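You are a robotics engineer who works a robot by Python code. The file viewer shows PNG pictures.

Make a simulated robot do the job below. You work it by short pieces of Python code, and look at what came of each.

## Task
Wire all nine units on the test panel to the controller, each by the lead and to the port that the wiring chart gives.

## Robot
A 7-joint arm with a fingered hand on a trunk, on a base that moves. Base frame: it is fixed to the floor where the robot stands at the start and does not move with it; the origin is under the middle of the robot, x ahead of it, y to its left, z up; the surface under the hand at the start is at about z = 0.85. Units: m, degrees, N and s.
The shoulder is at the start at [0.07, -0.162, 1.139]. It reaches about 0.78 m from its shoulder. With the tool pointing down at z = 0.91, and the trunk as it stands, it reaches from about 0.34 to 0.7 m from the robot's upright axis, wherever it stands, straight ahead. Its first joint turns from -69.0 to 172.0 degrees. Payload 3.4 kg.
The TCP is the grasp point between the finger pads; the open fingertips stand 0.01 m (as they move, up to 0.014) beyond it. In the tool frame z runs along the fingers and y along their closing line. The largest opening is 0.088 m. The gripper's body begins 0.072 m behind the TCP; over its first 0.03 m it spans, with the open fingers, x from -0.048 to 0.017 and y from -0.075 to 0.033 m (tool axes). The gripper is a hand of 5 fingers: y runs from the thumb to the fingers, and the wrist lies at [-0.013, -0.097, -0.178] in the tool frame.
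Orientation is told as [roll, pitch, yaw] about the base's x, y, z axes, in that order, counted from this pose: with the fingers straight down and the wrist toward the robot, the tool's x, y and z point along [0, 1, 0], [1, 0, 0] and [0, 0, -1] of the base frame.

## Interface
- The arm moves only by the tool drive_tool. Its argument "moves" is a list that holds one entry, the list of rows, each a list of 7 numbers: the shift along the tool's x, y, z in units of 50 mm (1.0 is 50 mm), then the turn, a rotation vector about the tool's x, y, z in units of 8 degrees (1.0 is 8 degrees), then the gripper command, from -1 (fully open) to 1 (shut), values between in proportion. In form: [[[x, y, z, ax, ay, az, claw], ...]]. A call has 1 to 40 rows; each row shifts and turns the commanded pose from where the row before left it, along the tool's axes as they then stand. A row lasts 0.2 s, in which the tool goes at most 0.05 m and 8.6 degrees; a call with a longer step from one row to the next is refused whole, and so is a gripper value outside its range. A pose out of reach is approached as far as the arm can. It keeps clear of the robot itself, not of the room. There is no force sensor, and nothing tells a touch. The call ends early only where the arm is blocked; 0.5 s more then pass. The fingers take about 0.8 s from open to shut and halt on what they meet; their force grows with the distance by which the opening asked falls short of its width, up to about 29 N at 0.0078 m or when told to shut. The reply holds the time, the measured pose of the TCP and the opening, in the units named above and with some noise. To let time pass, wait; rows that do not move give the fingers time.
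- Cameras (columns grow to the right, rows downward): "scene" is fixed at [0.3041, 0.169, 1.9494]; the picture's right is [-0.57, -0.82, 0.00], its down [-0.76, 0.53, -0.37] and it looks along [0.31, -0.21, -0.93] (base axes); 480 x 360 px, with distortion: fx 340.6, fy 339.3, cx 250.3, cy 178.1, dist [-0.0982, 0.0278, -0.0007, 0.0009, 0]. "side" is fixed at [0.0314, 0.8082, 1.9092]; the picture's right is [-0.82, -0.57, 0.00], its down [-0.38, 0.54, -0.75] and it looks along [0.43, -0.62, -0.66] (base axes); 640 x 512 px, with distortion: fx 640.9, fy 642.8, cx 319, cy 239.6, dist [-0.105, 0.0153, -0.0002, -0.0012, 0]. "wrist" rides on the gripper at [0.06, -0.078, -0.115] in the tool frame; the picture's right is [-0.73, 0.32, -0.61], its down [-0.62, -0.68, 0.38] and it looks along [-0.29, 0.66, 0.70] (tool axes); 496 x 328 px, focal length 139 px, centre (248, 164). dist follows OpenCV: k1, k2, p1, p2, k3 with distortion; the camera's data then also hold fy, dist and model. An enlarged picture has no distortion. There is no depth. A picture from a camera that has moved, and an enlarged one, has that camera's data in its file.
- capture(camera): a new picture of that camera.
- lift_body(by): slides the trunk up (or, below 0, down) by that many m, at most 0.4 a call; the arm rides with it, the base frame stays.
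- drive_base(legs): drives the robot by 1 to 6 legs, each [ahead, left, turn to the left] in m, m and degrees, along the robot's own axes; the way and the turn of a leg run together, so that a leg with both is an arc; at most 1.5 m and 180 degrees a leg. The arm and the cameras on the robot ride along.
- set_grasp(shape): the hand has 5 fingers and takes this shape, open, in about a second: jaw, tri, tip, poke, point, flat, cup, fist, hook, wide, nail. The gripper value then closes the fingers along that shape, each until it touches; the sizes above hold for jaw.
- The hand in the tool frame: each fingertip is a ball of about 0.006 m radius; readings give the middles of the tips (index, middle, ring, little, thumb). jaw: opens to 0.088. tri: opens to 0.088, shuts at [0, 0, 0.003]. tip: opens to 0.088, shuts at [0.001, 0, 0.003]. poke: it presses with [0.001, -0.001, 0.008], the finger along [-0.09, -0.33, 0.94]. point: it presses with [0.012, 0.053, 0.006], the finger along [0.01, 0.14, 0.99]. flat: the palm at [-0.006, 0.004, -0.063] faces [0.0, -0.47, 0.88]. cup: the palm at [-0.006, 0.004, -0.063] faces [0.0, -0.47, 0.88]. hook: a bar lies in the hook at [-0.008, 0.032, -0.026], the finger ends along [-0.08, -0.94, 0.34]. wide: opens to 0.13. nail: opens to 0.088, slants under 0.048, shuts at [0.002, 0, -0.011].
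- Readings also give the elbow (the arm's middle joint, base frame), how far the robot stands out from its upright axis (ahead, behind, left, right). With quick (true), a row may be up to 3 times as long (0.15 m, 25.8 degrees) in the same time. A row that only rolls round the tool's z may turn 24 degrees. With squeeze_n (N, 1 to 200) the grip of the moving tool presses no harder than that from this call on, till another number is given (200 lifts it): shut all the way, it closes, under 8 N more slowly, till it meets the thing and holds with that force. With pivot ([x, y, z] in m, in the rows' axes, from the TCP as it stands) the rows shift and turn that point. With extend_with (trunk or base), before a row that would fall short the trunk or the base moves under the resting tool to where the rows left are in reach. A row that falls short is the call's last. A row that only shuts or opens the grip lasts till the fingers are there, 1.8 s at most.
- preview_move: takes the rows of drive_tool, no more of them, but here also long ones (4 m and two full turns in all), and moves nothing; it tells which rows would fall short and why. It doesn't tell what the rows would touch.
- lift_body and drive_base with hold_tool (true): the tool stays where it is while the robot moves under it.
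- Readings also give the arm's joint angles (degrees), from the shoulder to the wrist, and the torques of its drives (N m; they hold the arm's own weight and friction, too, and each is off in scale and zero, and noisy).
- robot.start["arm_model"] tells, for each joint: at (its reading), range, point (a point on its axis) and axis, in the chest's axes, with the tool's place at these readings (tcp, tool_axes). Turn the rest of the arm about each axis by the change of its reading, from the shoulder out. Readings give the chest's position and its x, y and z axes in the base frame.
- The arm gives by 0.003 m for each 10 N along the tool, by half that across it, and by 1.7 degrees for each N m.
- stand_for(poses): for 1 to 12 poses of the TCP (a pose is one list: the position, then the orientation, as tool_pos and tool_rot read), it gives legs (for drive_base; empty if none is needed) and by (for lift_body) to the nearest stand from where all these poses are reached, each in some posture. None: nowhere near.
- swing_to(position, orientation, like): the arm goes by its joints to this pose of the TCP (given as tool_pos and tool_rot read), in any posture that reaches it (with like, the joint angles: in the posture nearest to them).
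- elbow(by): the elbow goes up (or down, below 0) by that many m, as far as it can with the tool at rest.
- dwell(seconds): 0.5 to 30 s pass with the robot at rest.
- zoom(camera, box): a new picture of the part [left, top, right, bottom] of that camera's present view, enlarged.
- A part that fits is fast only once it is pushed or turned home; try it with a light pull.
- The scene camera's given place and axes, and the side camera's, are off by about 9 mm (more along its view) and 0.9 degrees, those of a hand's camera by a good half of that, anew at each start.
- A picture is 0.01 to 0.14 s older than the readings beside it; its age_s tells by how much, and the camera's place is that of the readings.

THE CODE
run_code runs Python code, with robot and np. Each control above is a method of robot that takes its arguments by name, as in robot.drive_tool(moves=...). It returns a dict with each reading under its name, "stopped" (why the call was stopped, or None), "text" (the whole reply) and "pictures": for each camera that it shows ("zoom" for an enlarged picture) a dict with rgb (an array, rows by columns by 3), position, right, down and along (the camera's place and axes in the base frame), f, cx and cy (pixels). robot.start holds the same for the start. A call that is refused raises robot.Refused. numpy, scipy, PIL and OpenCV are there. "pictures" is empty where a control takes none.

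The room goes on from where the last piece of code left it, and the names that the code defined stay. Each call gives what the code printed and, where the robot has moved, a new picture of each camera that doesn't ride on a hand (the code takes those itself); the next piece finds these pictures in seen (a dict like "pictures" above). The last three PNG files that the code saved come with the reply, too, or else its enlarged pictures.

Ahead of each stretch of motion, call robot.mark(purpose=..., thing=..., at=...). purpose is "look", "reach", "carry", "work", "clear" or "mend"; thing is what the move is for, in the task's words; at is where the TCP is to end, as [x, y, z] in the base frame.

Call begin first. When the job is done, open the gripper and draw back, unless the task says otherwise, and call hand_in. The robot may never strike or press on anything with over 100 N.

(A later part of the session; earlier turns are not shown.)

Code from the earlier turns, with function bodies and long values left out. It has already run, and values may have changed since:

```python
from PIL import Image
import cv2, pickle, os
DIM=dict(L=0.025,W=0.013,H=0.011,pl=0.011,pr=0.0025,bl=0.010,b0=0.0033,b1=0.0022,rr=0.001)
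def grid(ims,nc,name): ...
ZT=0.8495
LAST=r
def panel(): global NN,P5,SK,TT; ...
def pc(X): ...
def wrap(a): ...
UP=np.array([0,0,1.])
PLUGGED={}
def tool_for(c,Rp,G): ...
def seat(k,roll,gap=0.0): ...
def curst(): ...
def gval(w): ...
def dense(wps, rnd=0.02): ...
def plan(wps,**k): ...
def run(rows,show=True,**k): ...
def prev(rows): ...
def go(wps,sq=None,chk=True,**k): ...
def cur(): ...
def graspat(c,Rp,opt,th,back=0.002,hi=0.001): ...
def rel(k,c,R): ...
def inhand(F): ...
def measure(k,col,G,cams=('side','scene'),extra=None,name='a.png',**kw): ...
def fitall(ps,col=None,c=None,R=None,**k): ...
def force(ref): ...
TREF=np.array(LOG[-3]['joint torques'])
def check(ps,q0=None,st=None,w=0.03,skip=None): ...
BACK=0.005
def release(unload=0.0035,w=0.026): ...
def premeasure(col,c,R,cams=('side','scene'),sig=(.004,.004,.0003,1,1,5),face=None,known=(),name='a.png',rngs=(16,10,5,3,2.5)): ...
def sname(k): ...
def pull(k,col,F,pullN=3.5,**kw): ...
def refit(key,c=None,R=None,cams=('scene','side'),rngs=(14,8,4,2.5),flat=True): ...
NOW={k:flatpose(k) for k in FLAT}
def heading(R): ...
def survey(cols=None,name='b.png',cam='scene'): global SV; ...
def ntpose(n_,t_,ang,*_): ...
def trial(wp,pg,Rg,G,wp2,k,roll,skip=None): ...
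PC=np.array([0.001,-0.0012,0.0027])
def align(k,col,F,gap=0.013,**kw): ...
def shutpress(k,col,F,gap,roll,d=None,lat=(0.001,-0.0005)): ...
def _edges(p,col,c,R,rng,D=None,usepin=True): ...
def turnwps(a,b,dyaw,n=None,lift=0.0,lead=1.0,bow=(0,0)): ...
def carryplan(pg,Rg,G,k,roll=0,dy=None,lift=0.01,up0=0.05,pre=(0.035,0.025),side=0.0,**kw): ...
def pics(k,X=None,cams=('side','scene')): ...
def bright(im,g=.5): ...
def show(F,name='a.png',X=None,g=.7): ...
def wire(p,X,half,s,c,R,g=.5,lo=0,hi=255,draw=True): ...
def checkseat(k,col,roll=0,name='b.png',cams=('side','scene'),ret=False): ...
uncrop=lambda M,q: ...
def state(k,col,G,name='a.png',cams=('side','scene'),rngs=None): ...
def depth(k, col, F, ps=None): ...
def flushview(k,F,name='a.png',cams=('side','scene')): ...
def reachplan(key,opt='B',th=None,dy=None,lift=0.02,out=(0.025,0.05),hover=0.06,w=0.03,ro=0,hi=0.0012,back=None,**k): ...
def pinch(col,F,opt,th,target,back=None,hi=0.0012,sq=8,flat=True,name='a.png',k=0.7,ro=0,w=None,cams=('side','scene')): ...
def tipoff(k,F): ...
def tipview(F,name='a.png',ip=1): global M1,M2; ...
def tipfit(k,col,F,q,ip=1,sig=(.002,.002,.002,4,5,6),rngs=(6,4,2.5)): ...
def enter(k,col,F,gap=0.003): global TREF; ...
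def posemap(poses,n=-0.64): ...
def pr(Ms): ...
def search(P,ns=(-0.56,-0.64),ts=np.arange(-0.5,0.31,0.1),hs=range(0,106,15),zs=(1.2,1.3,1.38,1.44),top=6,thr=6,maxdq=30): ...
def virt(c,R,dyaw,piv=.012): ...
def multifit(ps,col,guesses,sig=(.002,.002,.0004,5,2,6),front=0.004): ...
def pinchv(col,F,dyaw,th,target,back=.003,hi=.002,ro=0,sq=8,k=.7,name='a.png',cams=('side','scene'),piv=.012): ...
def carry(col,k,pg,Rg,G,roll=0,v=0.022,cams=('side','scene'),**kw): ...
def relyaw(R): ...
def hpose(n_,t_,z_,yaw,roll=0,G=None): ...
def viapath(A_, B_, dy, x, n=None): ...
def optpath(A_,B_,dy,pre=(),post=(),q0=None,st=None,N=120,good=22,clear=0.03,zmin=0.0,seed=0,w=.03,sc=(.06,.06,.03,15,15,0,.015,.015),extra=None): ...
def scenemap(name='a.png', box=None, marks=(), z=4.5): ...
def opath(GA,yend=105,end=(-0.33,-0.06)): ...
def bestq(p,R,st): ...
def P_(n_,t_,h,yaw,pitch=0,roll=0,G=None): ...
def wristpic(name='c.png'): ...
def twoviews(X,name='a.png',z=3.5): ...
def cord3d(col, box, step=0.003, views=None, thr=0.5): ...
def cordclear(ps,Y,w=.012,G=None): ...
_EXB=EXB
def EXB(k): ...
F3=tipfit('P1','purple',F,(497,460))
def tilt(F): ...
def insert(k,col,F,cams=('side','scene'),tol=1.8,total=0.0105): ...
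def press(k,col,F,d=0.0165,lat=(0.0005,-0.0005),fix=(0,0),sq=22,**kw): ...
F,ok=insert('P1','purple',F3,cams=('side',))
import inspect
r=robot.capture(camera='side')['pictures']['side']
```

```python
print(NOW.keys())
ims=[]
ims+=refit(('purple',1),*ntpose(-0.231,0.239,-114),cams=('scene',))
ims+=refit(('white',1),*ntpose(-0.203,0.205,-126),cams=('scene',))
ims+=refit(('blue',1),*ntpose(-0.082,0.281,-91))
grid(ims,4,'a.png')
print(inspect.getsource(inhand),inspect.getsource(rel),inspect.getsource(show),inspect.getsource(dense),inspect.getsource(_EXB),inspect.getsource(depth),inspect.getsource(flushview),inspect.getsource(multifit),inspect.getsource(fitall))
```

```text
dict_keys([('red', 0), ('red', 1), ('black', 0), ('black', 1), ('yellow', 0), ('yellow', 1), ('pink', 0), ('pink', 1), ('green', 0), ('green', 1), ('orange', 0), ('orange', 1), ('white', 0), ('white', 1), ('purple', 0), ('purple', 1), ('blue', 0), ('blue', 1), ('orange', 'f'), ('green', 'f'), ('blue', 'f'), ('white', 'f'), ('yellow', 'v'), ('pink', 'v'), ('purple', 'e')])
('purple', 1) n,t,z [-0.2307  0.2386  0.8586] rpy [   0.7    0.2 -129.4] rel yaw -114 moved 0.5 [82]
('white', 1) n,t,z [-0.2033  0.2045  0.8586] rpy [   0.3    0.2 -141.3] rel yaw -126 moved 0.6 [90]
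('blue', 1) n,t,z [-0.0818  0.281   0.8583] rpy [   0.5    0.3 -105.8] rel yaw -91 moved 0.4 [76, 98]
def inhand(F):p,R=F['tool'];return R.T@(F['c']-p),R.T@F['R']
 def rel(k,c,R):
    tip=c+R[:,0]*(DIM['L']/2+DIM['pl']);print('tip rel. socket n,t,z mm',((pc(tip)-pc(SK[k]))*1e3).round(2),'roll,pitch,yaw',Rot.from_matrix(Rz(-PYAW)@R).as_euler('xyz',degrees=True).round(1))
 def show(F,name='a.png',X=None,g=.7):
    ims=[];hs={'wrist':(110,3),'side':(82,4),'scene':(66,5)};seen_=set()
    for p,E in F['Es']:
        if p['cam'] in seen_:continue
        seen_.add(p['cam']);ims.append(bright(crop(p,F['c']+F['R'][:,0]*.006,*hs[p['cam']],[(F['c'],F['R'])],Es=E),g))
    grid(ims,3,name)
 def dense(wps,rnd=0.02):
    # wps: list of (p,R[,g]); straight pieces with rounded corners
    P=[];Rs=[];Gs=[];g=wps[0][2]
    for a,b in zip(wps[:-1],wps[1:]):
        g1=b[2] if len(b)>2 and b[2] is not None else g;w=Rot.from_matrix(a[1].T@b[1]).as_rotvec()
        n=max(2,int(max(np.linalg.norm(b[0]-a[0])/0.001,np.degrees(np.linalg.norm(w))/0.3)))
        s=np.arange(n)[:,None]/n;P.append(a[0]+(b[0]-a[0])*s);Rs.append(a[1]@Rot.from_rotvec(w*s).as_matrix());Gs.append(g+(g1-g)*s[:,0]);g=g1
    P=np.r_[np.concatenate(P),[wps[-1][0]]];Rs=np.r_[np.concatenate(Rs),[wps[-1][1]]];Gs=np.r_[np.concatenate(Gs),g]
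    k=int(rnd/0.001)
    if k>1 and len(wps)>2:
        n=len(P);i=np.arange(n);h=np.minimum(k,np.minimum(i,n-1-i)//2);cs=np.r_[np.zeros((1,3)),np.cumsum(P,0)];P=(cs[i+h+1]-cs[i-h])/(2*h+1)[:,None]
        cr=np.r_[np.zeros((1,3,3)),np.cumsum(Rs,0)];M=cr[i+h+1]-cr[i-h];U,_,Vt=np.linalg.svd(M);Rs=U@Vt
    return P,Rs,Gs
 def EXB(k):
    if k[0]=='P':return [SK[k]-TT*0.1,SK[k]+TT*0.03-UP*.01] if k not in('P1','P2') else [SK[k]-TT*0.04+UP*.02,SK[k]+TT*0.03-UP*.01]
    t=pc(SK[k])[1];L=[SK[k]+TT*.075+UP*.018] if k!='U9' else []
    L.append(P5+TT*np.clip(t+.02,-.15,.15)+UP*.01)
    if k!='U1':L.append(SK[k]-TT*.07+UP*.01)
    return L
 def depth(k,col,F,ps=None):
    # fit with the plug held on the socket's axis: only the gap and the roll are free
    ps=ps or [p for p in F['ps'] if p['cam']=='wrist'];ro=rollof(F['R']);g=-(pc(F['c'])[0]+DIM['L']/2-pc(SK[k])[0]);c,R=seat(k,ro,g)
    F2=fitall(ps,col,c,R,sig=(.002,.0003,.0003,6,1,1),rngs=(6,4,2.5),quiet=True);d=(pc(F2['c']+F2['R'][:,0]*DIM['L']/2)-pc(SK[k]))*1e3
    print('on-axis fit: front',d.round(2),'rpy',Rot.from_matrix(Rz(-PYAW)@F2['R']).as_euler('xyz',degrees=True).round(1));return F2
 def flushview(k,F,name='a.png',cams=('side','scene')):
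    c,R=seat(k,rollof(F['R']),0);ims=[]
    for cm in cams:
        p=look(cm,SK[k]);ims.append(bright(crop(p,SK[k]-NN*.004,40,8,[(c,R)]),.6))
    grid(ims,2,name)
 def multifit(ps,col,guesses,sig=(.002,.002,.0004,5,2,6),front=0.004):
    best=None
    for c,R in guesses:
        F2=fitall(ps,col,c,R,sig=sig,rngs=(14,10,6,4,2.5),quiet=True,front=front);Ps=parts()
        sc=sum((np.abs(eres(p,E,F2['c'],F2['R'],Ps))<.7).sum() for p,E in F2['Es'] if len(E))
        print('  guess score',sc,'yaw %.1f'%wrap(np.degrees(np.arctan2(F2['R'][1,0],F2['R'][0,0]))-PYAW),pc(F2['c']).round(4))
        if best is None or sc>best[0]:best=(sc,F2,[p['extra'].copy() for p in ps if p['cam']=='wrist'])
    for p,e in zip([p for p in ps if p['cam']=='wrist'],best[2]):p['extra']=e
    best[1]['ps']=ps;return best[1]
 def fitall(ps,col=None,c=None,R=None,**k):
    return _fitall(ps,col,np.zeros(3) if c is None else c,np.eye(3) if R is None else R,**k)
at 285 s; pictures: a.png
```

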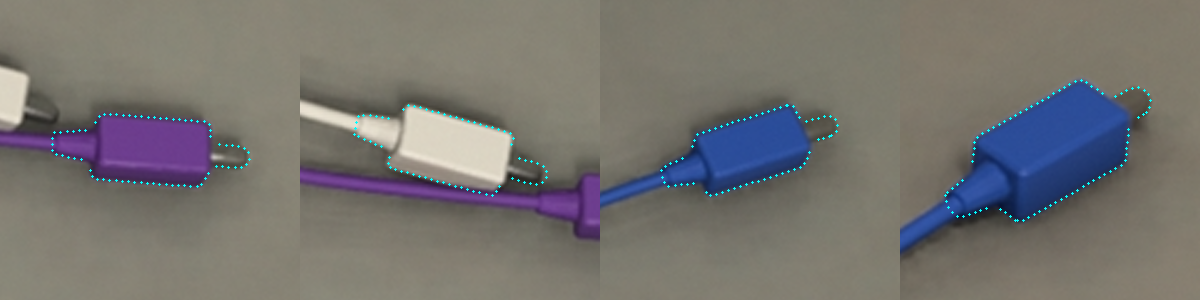

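```python
import time
key=('purple',1);c,Rp=NOW[key];pg,Rg,G=graspat(c,Rp,'B',52,BACK,.0012)
p,R=cur();q0=np.array(LAST['joint angles']);st=curst();print(st)
print('grasp',bestq(pg,Rg,st),'U3',[ (ro,bestq(*tool_for(*seat('U3',ro),G),st)) for ro in (-10,0,10)],'U1',[ (ro,bestq(*tool_for(*seat('U1',ro),G),st)) for ro in (-10,0,10)])
# white plug against the hand at the grasp
cw,Rw=NOW[('white',1)];Y=np.array([cw+Rw[:,0]*a for a in np.arange(-.02,.023,.004)])
print('white plug clearance (axis)',cordclear([(pg,Rg,0)],Y,w=.03))
A_=(p-NN*.025+UP*.05,R);B_=(pg+UP*.06,Rg);dy=wrap(heading(Rg)-heading(R));print('dy',dy)
t0=time.time();XS=optpath(A_,B_,dy,pre=[(p,R)],post=[(pg,Rg)],q0=q0,N=60,zmin=ZT+.06);print(len(XS),time.time()-t0)
for x in XS[:4]:
    wp=[(*A_,gval(.024))]+[(*a,gval(.03)) for a in viapath(A_,B_,dy,x)]+[(pg+UP*.02,Rg)]
    ps,rows=plan(wp);qs=check(ps,skip='P1');print(x.round(3),prev(rows))
```

```text
[0.0628, 0.1775, np.float64(64.21394711008054), 1.3261]
grasp (36, [-8, 77, -101, 78, -126, 45, -50]) U3 [(-10, (46, [17, 101, -86, 88, -45, -30, 99])), (0, (42, [22, 99, -95, 86, 121, 39, -63])), (10, (43, [-23, 30, 63, 82, 73, -38, -99]))] U1 [(-10, (56, [49, 83, -87, 76, 11, -25, 29])), (0, (59, [-7, 78, -23, 76, -4, -22, 36])), (10, (57, [-7, 79, -30, 75, -38, -24, 79]))]
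white plug clearance (axis) (np.float64(0.0126), 1, 0)
dy -121.59424949592011
best [10.523 22.357  0.038  0.451] [ 0.012  0.016  0.003 -4.384  0.435  0.    -0.004  0.01 ]
56 3.144446611404419
rows 22 clear 0.0118 sphere 6 row 0 margin 20 [ 11.  15. 125.  83. -55. -37. -20.]
[ 0.012  0.016  0.003 -4.384  0.435  0.    -0.004  0.01 ] every row is in reach
rows 22 clear 0.0120 sphere 6 row 0 margin 20 [ 11.  15. 125.  83. -55. -37. -20.]
[ 0.025  0.015  0.001  0.545 -3.413  0.    -0.005  0.011] every row is in reach
rows 22 clear 0.0118 sphere 6 row 0 margin 21 [ 11.  15. 125.  83. -55. -37. -20.]
[ 0.016  0.009 -0.004 -3.479  3.307  0.    -0.002  0.009] every row is in reach
rows 22 clear 0.0118 sphere 6 row 0 margin 21 [ 11.  15. 125.  83. -55. -37. -20.]
[ 0.019  0.016  0.005 -3.106  2.968  0.    -0.005  0.007] every row is in reach
at 285 s; pictures: scene, side
```

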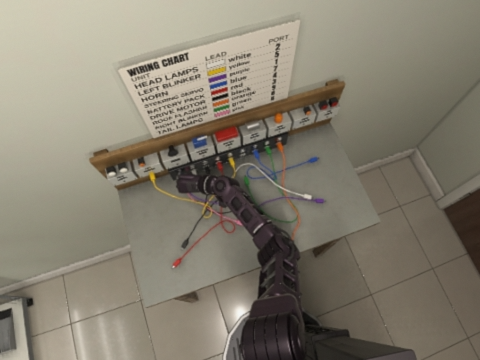

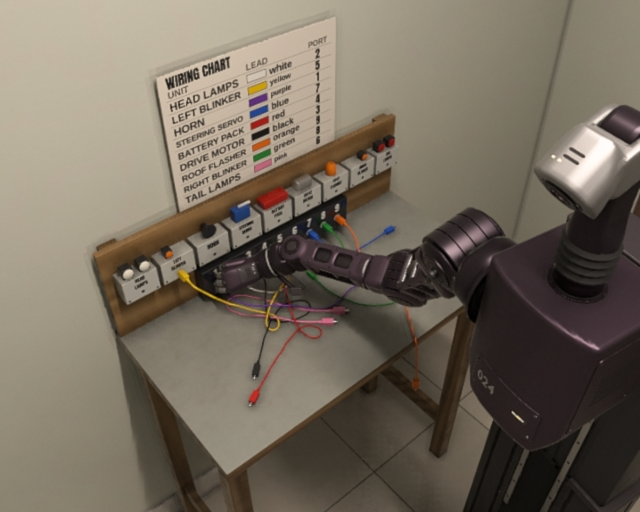

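```python
x=XS[0];wp=[(*A_,gval(.024))]+[(*a,gval(.03)) for a in viapath(A_,B_,dy,x)]+[(pg+UP*.02,Rg)]
ps,rows=plan(wp);qs=check(ps+[(pg,Rg,0)],skip='P1')
def carryopt(pg,Rg,G,k,roll=0,q0=None,up0=.05,pre=(.035,.02),side=0,dy=None,N=60,zmin=None,**kw):
    pa,Ra=tool_for(*seat(k,roll,0.019),G);A2=(pg+UP*up0,Rg);B2=(pa-NN*pre[0]+UP*pre[1]+TT*side,Ra);post=[(pa-NN*.016+UP*.002,Ra),(pa,Ra)]
    d2=wrap(heading(Ra)-heading(Rg)) if dy is None else dy
    X2=optpath(A2,B2,d2,pre=[(pg,Rg)],post=post+[tool_for(*seat(k,roll,0),G)],q0=q0,N=N,zmin=ZT+.055 if zmin is None else zmin,w=.012,**kw)
    return [([A2]+viapath(A2,B2,d2,x)+post,x) for x in X2]
CW=carryopt(pg,Rg,G,'U3',0,qs[-1]);
for wp2,x2 in CW[:3]:
    print(x2.round(3));trial(wp,pg,Rg,G,wp2,'U3',0,skip='P1')
```

```text
rows 23 clear 0.0008 sphere 0 row 22 margin 20 [ 10.  15. 125.  78. -59. -34. -14.]
best [10.307 22.086  0.054  0.461] [ 0.013 -0.017 -0.021  3.015  1.382  0.    -0.024  0.003]
[ 0.013 -0.017 -0.021  3.015  1.382  0.    -0.024  0.003]
rows 22 clear 0.0118 sphere 6 row 0 margin 20 [ 11.  15. 125.  83. -55. -37. -20.]
every row is in reach
rows 25 clear 0.0109 sphere 5 row 24 margin 20 [  -7.   25.   72.   86.   50.  -57. -104.]
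26 every row is in reach
[ 0.025 -0.022 -0.021 -5.241  3.793  0.    -0.018  0.001]
rows 22 clear 0.0118 sphere 6 row 0 margin 20 [ 11.  15. 125.  83. -55. -37. -20.]
every row is in reach
rows 25 clear 0.0109 sphere 5 row 24 margin 21 [  -7.   25.   72.   86.   50.  -57. -104.]
26 every row is in reach
[ 0.021 -0.009 -0.029 -0.13   6.911  0.    -0.023  0.   ]
rows 22 clear 0.0118 sphere 6 row 0 margin 20 [ 11.  15. 125.  83. -55. -37. -20.]
every row is in reach
rows 25 clear 0.0109 sphere 5 row 24 margin 20 [  -7.   25.   72.   86.   50.  -57. -104.]
26 every row is in reach
at 285 s; pictures: scene, side
```

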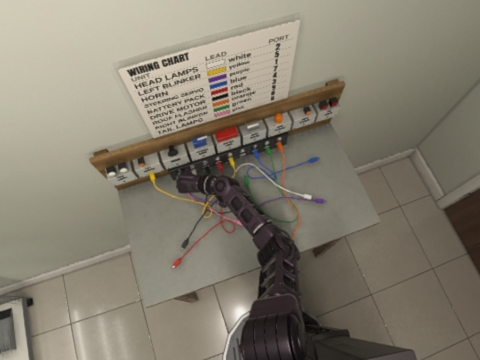

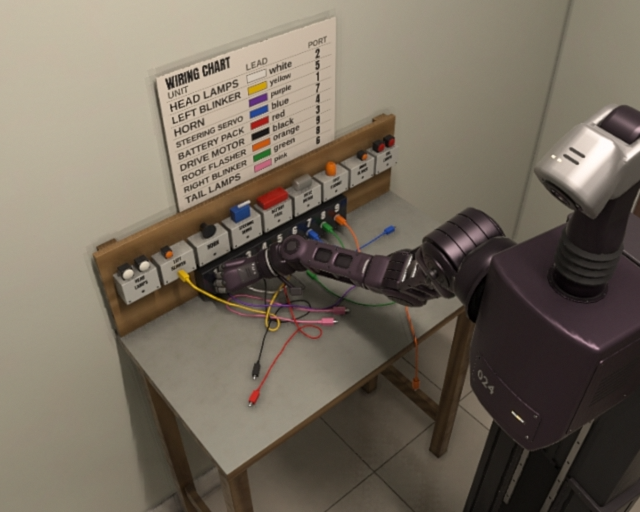

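```python
Y=cord3d('yellow',(-0.17,-0.02,-0.28,-0.08,0.853,1.0));print(len(Y));ps,rows=plan(wp);cl=cordclear(ps,Y,w=.024);print('yellow clear',cl, 'now',cordclear([(p,R,0)],Y,w=.024))
if cl[0]>0.002:
    release(0.002,0.024)
    robot.mark(purpose='reach',thing='free plug of the purple lead',at=[float(a) for a in pg])
    if go(wp):
        F=premeasure('purple',c,Rp)
        Fc=checkseat('P1','purple',7)
```

```text
2930
yellow clear (np.float64(0.0169), 3, 0) now (np.float64(0.0111), 4, 0)
t 291.1 stop None pos [0.4687, -0.2237, 0.8795] rot [-52.0, 0.3, -39.1] w 0.0282 q [15.2, 17.6, 130.3, 83.2, -55.4, -31.9, -26.7] base [0.0581, 0.1786, 64.0] chest z 1.3246
err n,t,z mm [-1.27 -1.17 -2.63] rot [0.23 0.23 0.25]
cam shift [1.22 0.33 1.26] sd [0.33 0.29 0.6 ] face [(0, None)]
plug [('wrist', 123, 0.09), ('side', 3, 1.07), ('scene', 60, 0.13)] sd [0.12 0.18 0.29 0.62 0.3  0.34]
plug moved mm [-0.1 -0.  -0.1] turned [0.1 0.2 0.1]
P1 purple front [-0.43 -0.04 -0.07] rpy [ 5.9 -1.2  0. ] [95, 67]
at 291 s; pictures: scene, side, a.png, b.png
```

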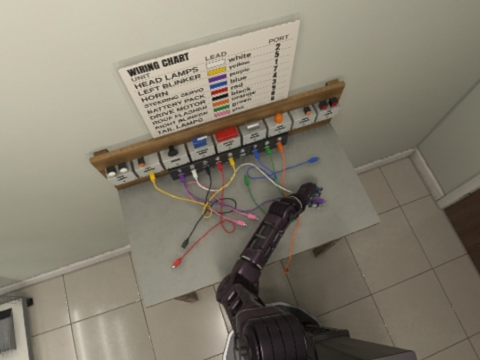

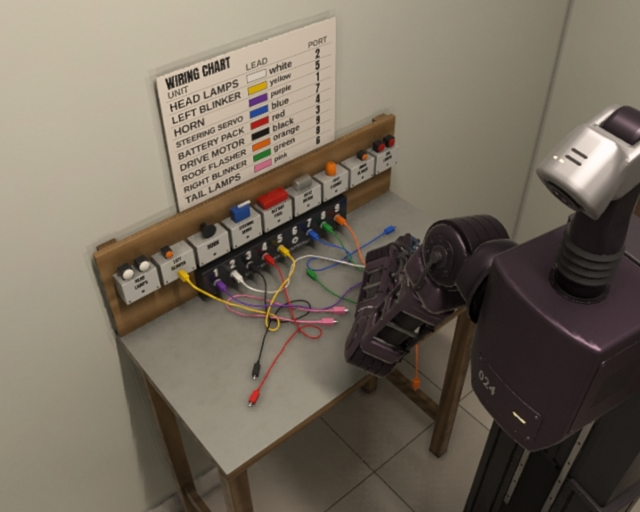

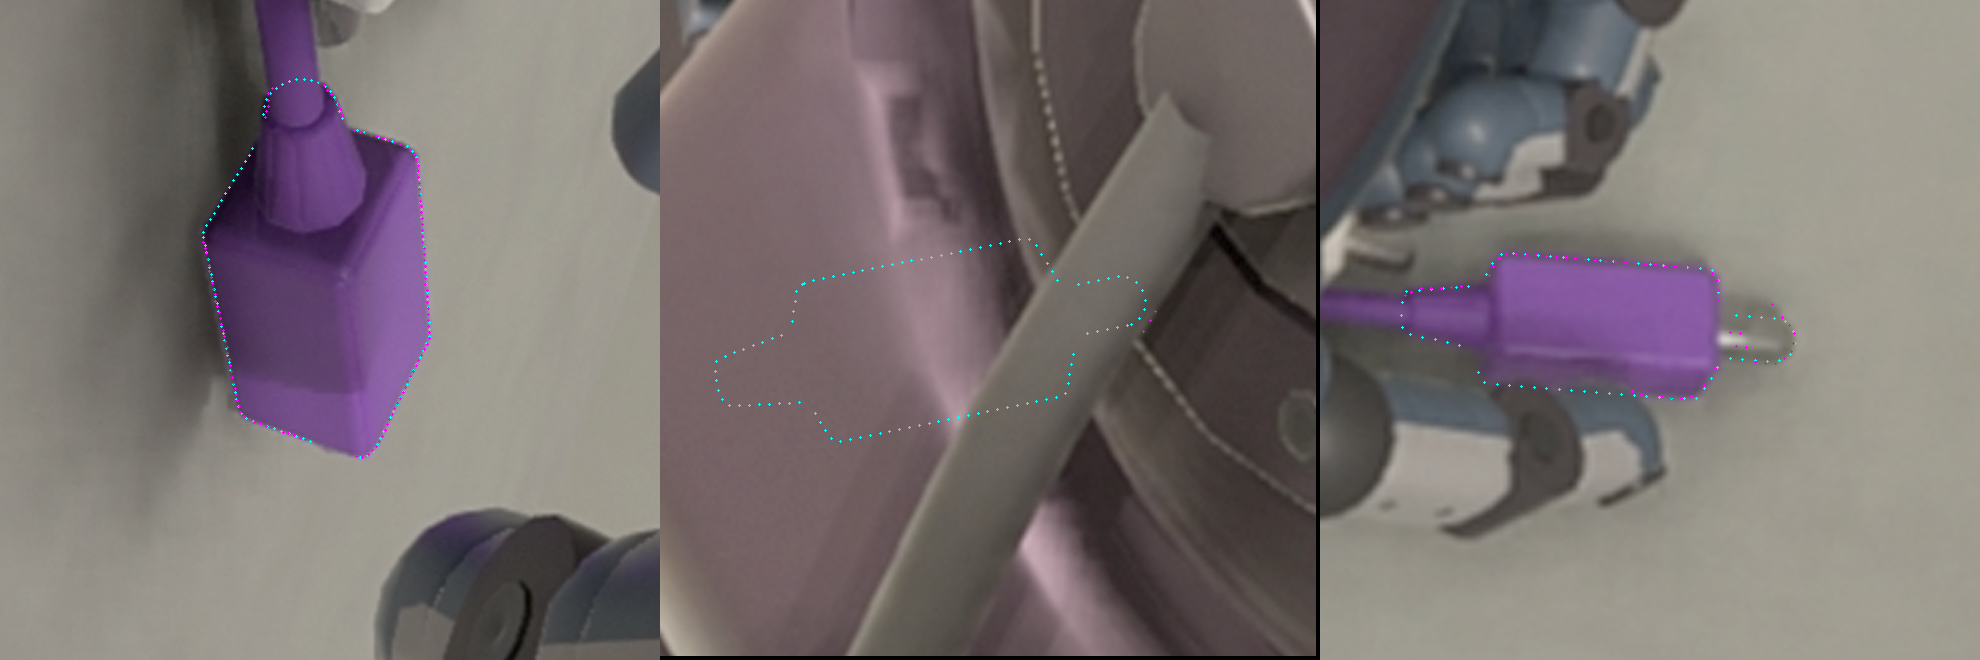

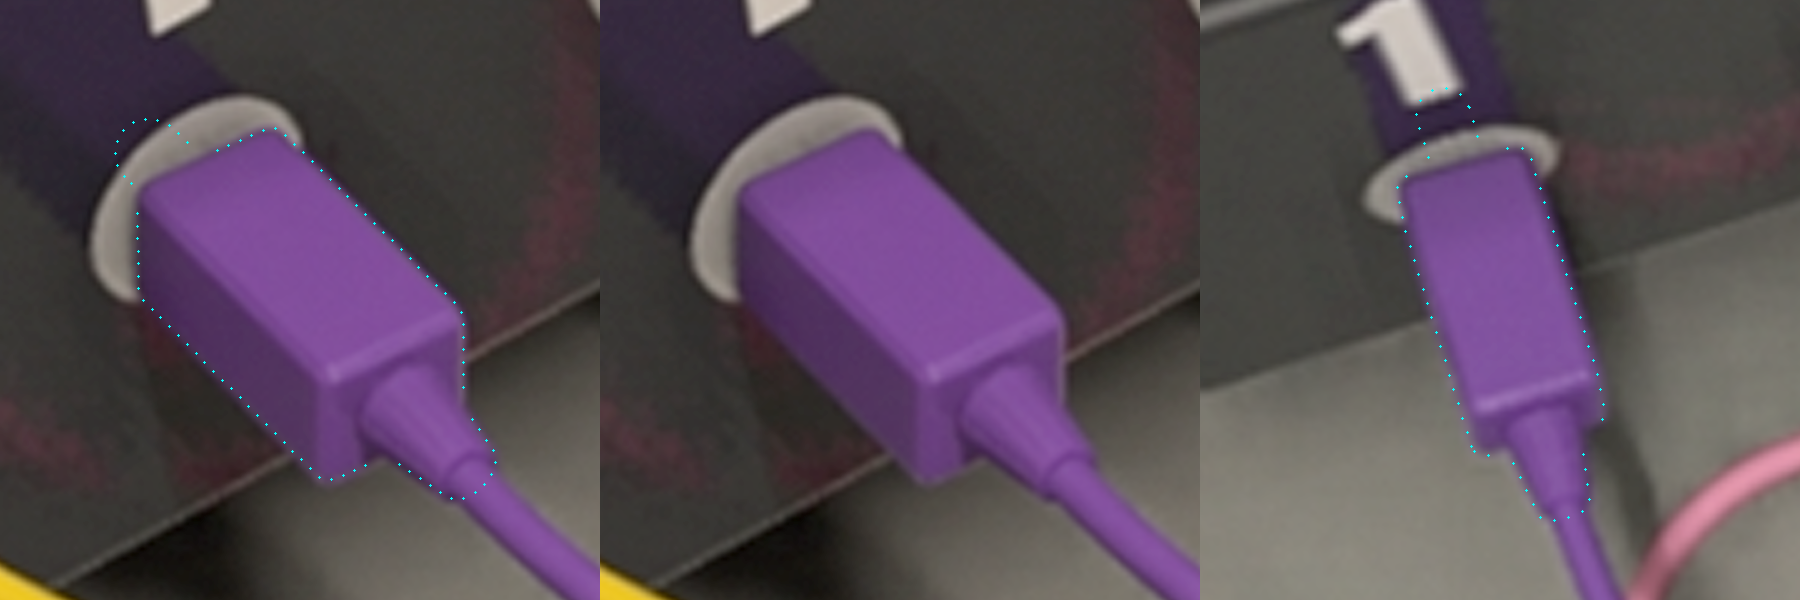

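```python
F=premeasure('purple',c,Rp,cams=('scene',),name='b.png')
pg,Rg,G,ok=pinch('purple',F,'B',52,wp[-1],cams=('scene',));print(ok)
twoviews(ntpose(-0.12,-0.07,0)[0],'b.png',z=3.5)
```

```text
cam shift [1.24 0.34 1.27] sd [0.33 0.29 0.61] face [(0, None)]
plug [('wrist', 122, 0.11), ('scene', 60, 0.16)] sd [0.12 0.18 0.29 0.62 0.31 0.35]
plug moved mm [-0.1 -0.  -0.1] turned [0.1 0.3 0.2]
t 294.3 stop None pos [0.4671, -0.2247, 0.8614] rot [-52.3, -0.3, -39.2] w 0.0069 q [12.6, 16.3, 129.0, 78.4, -60.3, -30.7, -17.6] base [0.0581, 0.1786, 64.0] chest z 1.3249
tips [0.0002, 0.0091, 0.0034] [0.0001, -0.0103, 0.0027]
in hand vs plan mm [-0.2  1.9 -1.1] turned [1.8 0.6 1. ] [46, 63]
True
at 294 s; pictures: scene, side, a.png, b.png
```

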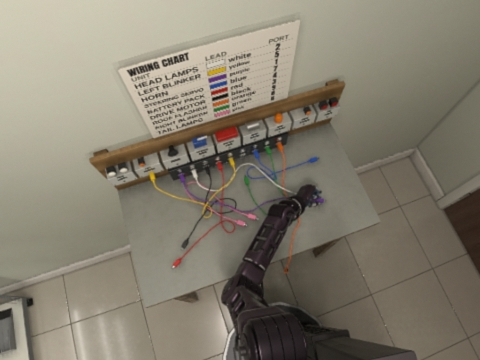

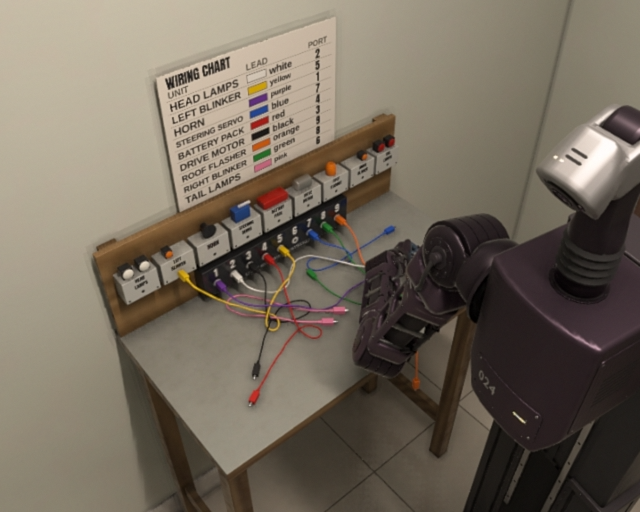

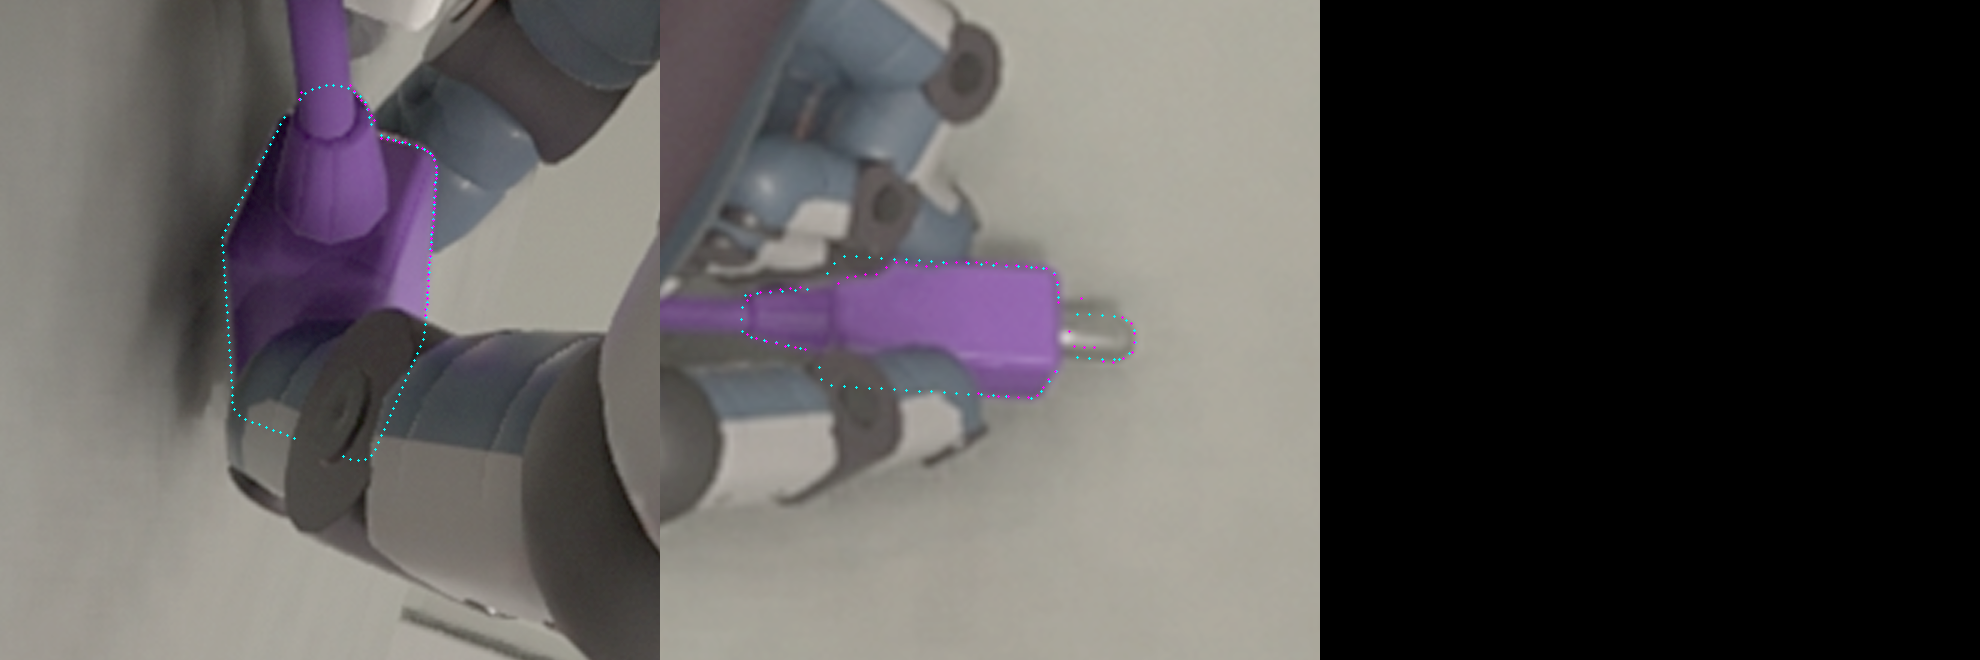

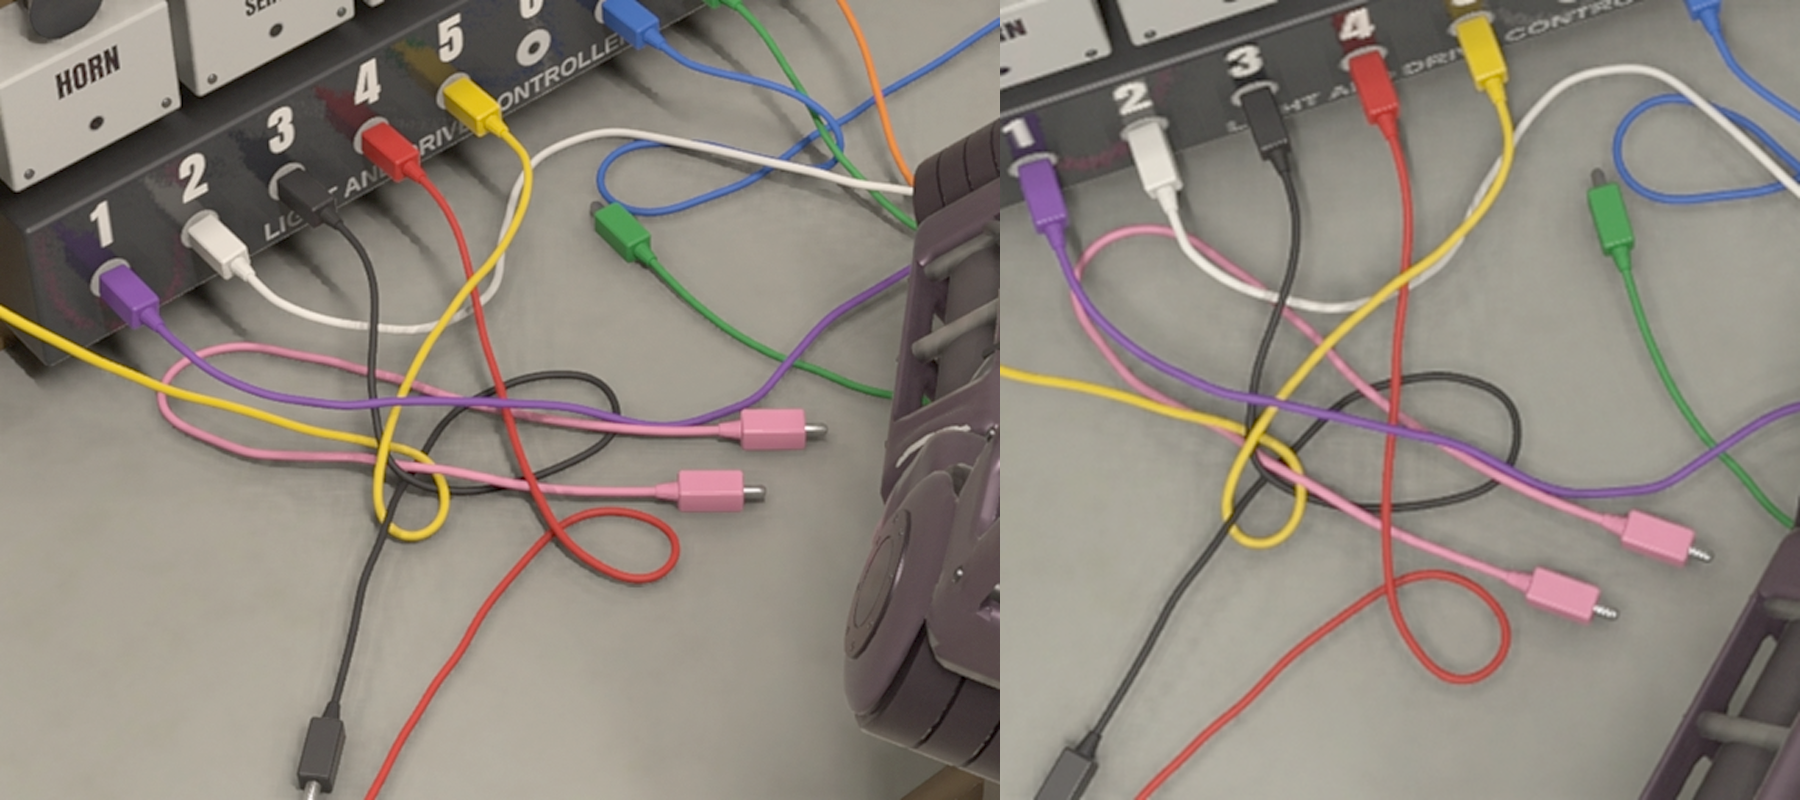

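```python
def carry2(col,k,wp2,G,roll=0,v=0.024,cams=('side','scene'),**kw):
    robot.mark(purpose='carry',thing='plug of the %s lead to %s'%(col,sname(k)),at=[float(a) for a in tool_for(*seat(k,roll),G)[0]])
    check(plan(wp2,v=v)[0],w=.012)
    if go(wp2,v=v):return measure(k,col,G,cams=cams,extra=EXB(k),**kw)
CW=carryopt(pg,Rg,G,'U3',0,np.array(LAST['joint angles']),sc=(.04,.04,.015,10,10,0,.015,.015))
for wp2,x2 in CW[:6]:
    ps,rows=plan(wp2,v=.024);t=prev(rows);print(x2.round(3),t[:60])
    if t.startswith('every'):break
print([pc(a[0]).round(3).tolist() for a in wp2])
if t.startswith('every'):F=carry2('purple','U3',wp2,G)
```

```text
best [10.58  22.198  0.057  0.454] [ 0.019  0.012 -0.016 -1.071 -0.617  0.    -0.018  0.001]
[ 0.019  0.012 -0.016 -1.071 -0.617  0.    -0.018  0.001] every row is in reach
[[-0.228, 0.233, 0.913], [-0.216, 0.188, 0.918], [-0.193, 0.142, 0.926], [-0.164, 0.093, 0.935], [-0.132, 0.042, 0.946], [-0.103, -0.01, 0.96], [-0.08, -0.063, 0.975], [-0.069, -0.117, 0.993], [-0.073, -0.171, 1.012], [-0.054, -0.171, 0.994], [-0.038, -0.171, 0.992]]
rows 24 clear 0.0150 sphere 0 row 0 margin 20 [-10.  23.  70.  92.  47. -56. -98.]
t 299.5 stop None pos [0.755, 0.1158, 0.9909] rot [-52.6, 1.6, 74.1] w 0.0067 q [-12.3, 22.6, 68.7, 93.1, 47.3, -54.3, -96.3] base [0.0581, 0.1786, 64.0] chest z 1.3245
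err n,t,z mm [-2.87  0.67 -1.18] rot [ 0.14 -0.08  0.18]
cam shift [ 1.11 -1.14  1.09] sd [0.18 0.22 0.06] face [(118, 0.15), (300, 0.36), (436, 0.16), (256, 0.32)]
plug [('wrist', 71, 0.23), ('side', 6, 0.31), ('scene', 21, 0.17), ('wrist', 0, None), ('wrist', 43, 0.23), ('wrist', 54, 0.21)] sd [0.33 0.1  0.12 0.67 0.4  0.48]
tip rel. socket n,t,z mm [-12.23   3.03   1.09] roll,pitch,yaw [-2.9 -2.  -1.1]
in hand moved mm [-0.7  -0.93  0.21] turned [-3.1 -1.8 -1.2] tips [0.0008, 0.0104, 0.0037] [0.0004, -0.0108, 0.0032]
at 300 s; pictures: scene, side, a.png
```

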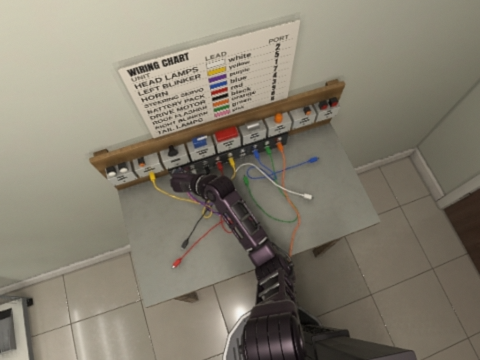

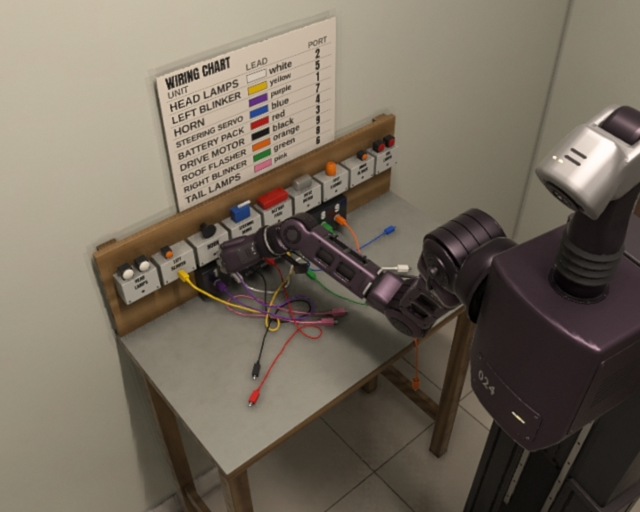

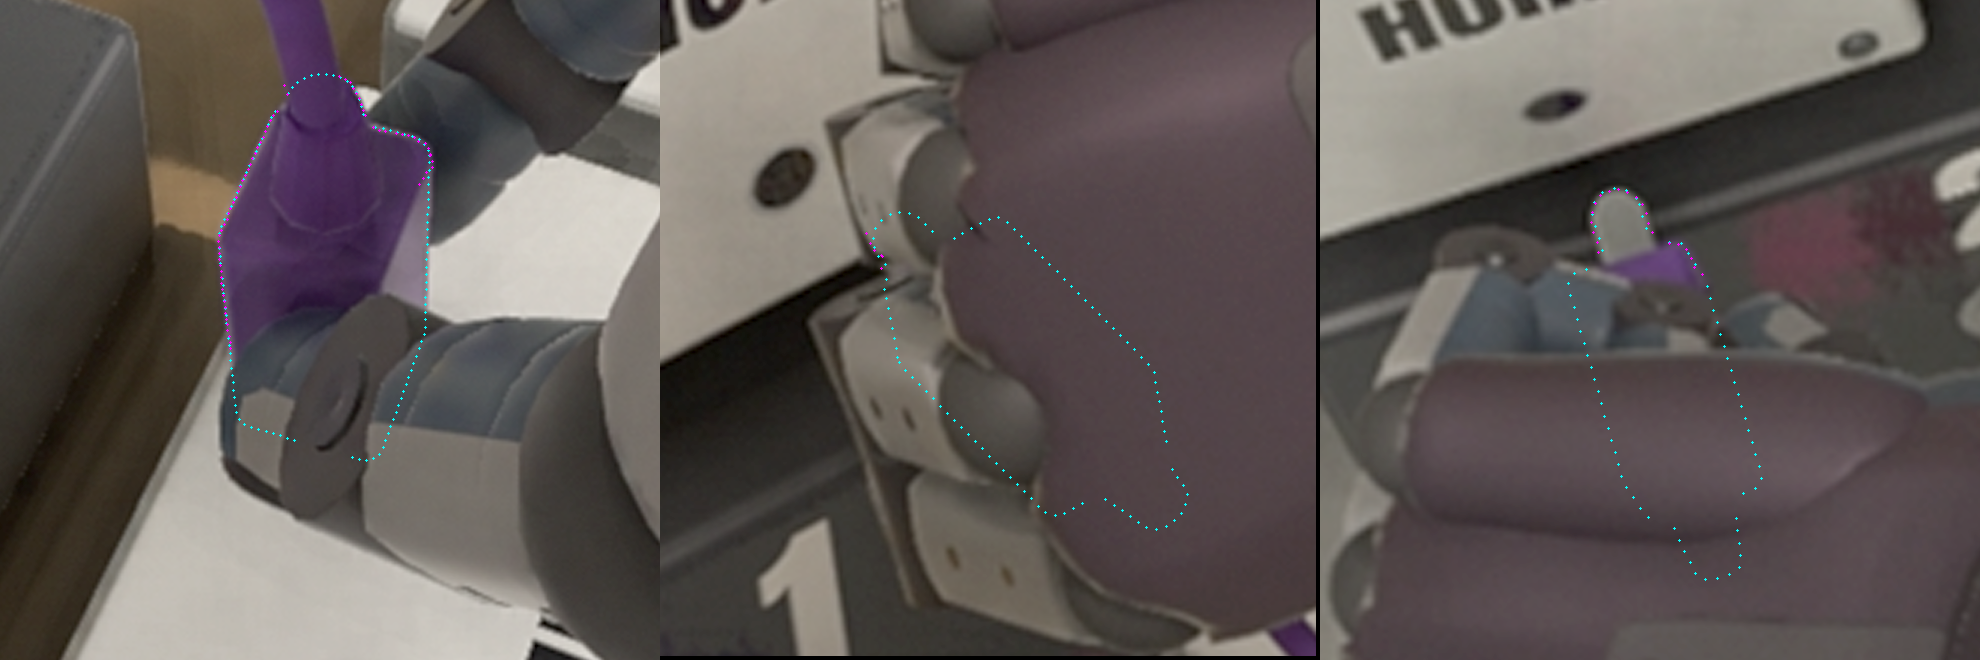

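```python
F=align('U3','purple',F,gap=0.0135,cams=('scene',),extra=EXB('U3'))
```

```text
t 300.6 stop None pos [0.766, 0.1165, 0.9909] rot [-50.6, 1.9, 75.0] w 0.0067 q [-12.0, 25.7, 68.3, 89.6, 48.7, -55.9, -96.0] base [0.0581, 0.1786, 64.0] chest z 1.3245
cam shift [ 0.59 -1.22  1.12] sd [0.16 0.22 0.06] face [(106, 0.11), (261, 0.48), (399, 0.15), (298, 0.31)]
plug [('wrist', 63, 0.21), ('scene', 3, 0.03), ('wrist', 0, None), ('wrist', 36, 0.23), ('wrist', 49, 0.22)] sd [0.51 0.26 0.22 0.73 0.54 0.74]
tip rel. socket n,t,z mm [-2.78  0.3   0.4 ] roll,pitch,yaw [-3.2 -0.4 -0. ]
in hand moved mm [-0.11 -0.14  0.14] turned [-0.1 -0.6  0.2] tips [0.0008, 0.0104, 0.0037] [0.0004, -0.0108, 0.0032]
at 301 s; pictures: scene, side, a.png
```

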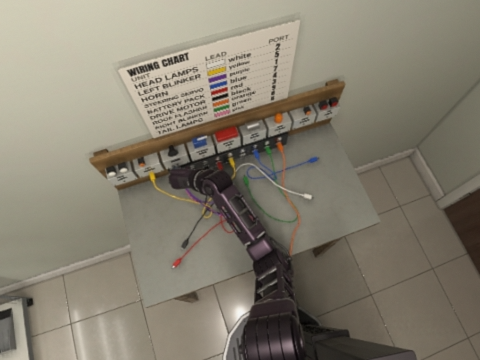

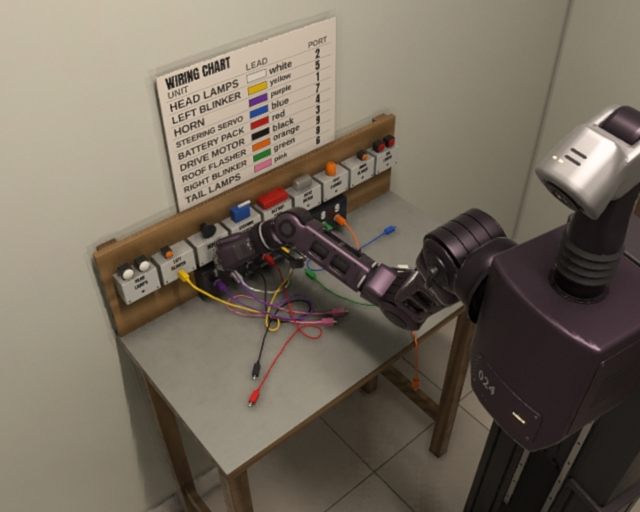

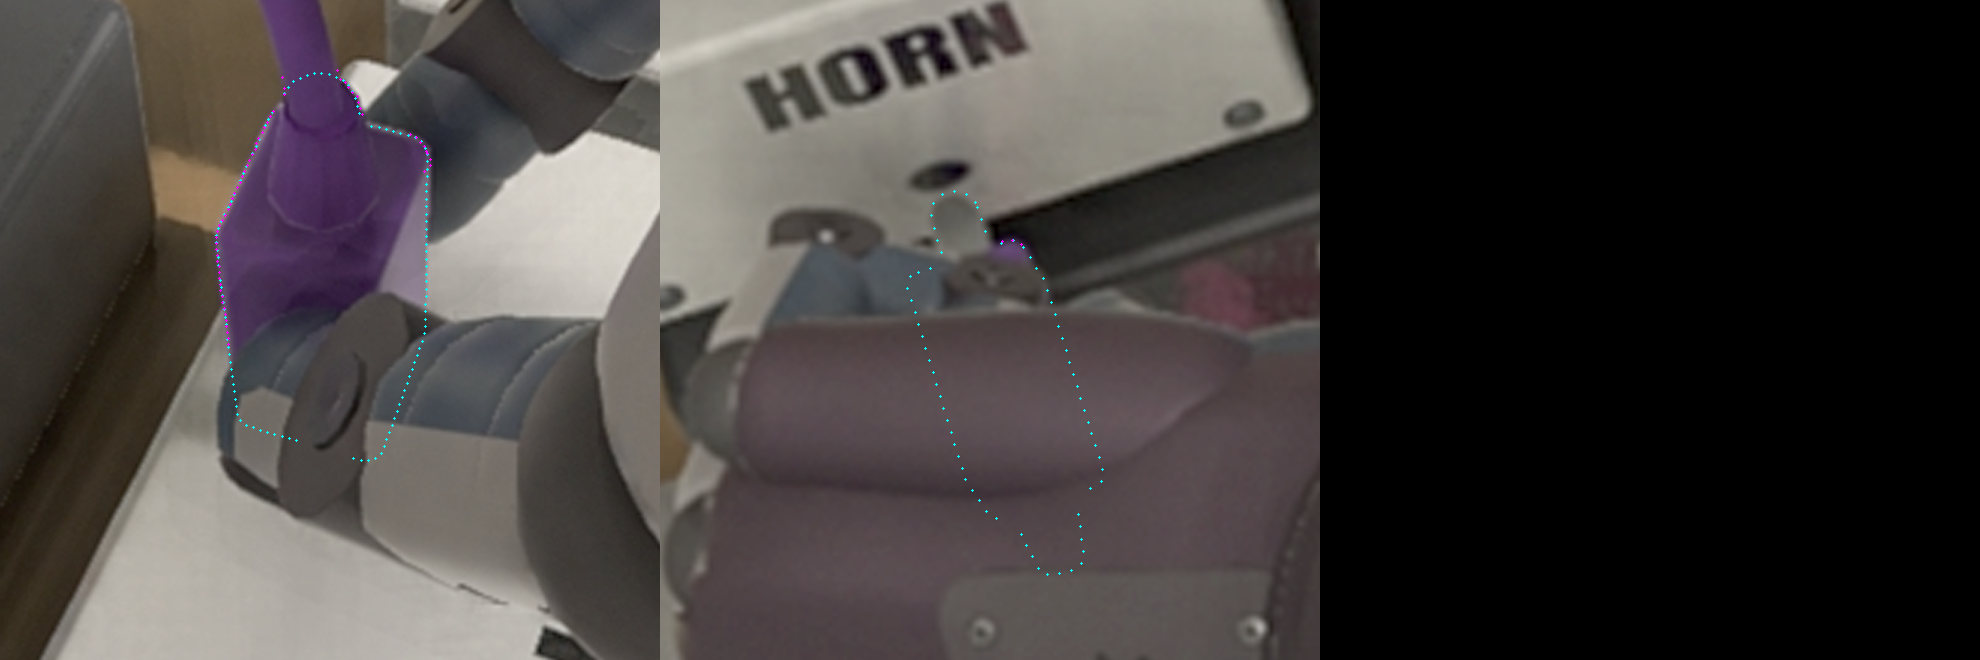

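```python
F,ok=insert('U3','purple',F,cams=('scene',));print(ok)
```

```text
t 302.0 stop None pos [0.7736, 0.1157, 0.9907] rot [-50.4, 1.7, 75.0] w 0.0071 q [-11.5, 27.4, 68.1, 87.0, 49.5, -55.5, -96.6] base [0.0581, 0.1786, 64.0] chest z 1.3239
force [3.5 0.7 0.5] tips [0.0009, 0.0089, 0.0034] [0.001, -0.0111, 0.0031]
front by hand n,t,z [-4.88 -0.78  1.49]
front by sight [-6.06 -0.3   0.7 ] rpy [-0.7  1.7 -1.9] [66, 0, 0, 36, 57]
fix [ 0.9184 -1.1726]
t 303.2 stop None pos [0.7767, 0.1121, 0.9906] rot [-50.1, 1.6, 75.2] w 0.0052 q [-11.3, 28.6, 68.0, 84.7, 50.7, -55.0, -97.8] base [0.0581, 0.1786, 64.0] chest z 1.3256
force [ 9.1  0.6 -1.4] tips [0.0009, 0.0089, 0.0034] [0.0001, -0.009, 0.0014]
front by hand n,t,z [-0.82  0.42 -0.96]
front by sight [-1.09 -0.34  0.17] rpy [-2.2 -0.9 -1. ] [72, 0, 0, 35, 49]
pinch in plug frame [-2.4 -1.5  2. ]
fix [0.3845 0.1111]
t 303.8 stop None pos [0.7791, 0.1129, 0.9914] rot [-50.1, 1.5, 75.3] w 0.0052 q [-11.3, 29.1, 68.1, 83.7, 51.2, -54.9, -98.3] base [0.0581, 0.1786, 64.0] chest z 1.3246
force [13.6  1.4 -2.2] tips [0.0009, 0.0089, 0.0034] [0.0001, -0.009, 0.0014]
front by hand n,t,z [0.46 0.15 0.48]
front by sight [-0.04  0.    0.43] rpy [-2.3 -0.2  0. ] [77, 0, 0, 30, 45]
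pinch in plug frame [-1.9 -1.4  1.9]
t 305.0 stop None pos [0.7755, 0.111, 0.9891] rot [-50.4, 1.6, 75.0] w 0.0053 q [-11.9, 27.6, 68.2, 86.3, 50.4, -54.9, -97.2] base [0.0583, 0.1785, 64.0] chest z 1.3242
pull force [-6.   3.5  1.1]
front by hand n,t,z [-2.99  1.   -1.19]
front by sight [-0.92  0.35  0.27] rpy [-8.2 -1.9  3.4] [67, 0, 0, 34, 41]
on-axis fit: front [ 0.51 -0.22 -0.19] rpy [-8.  -1.9  2.4]
True
at 305 s; pictures: scene, side, b.png, a.png, c.png
```

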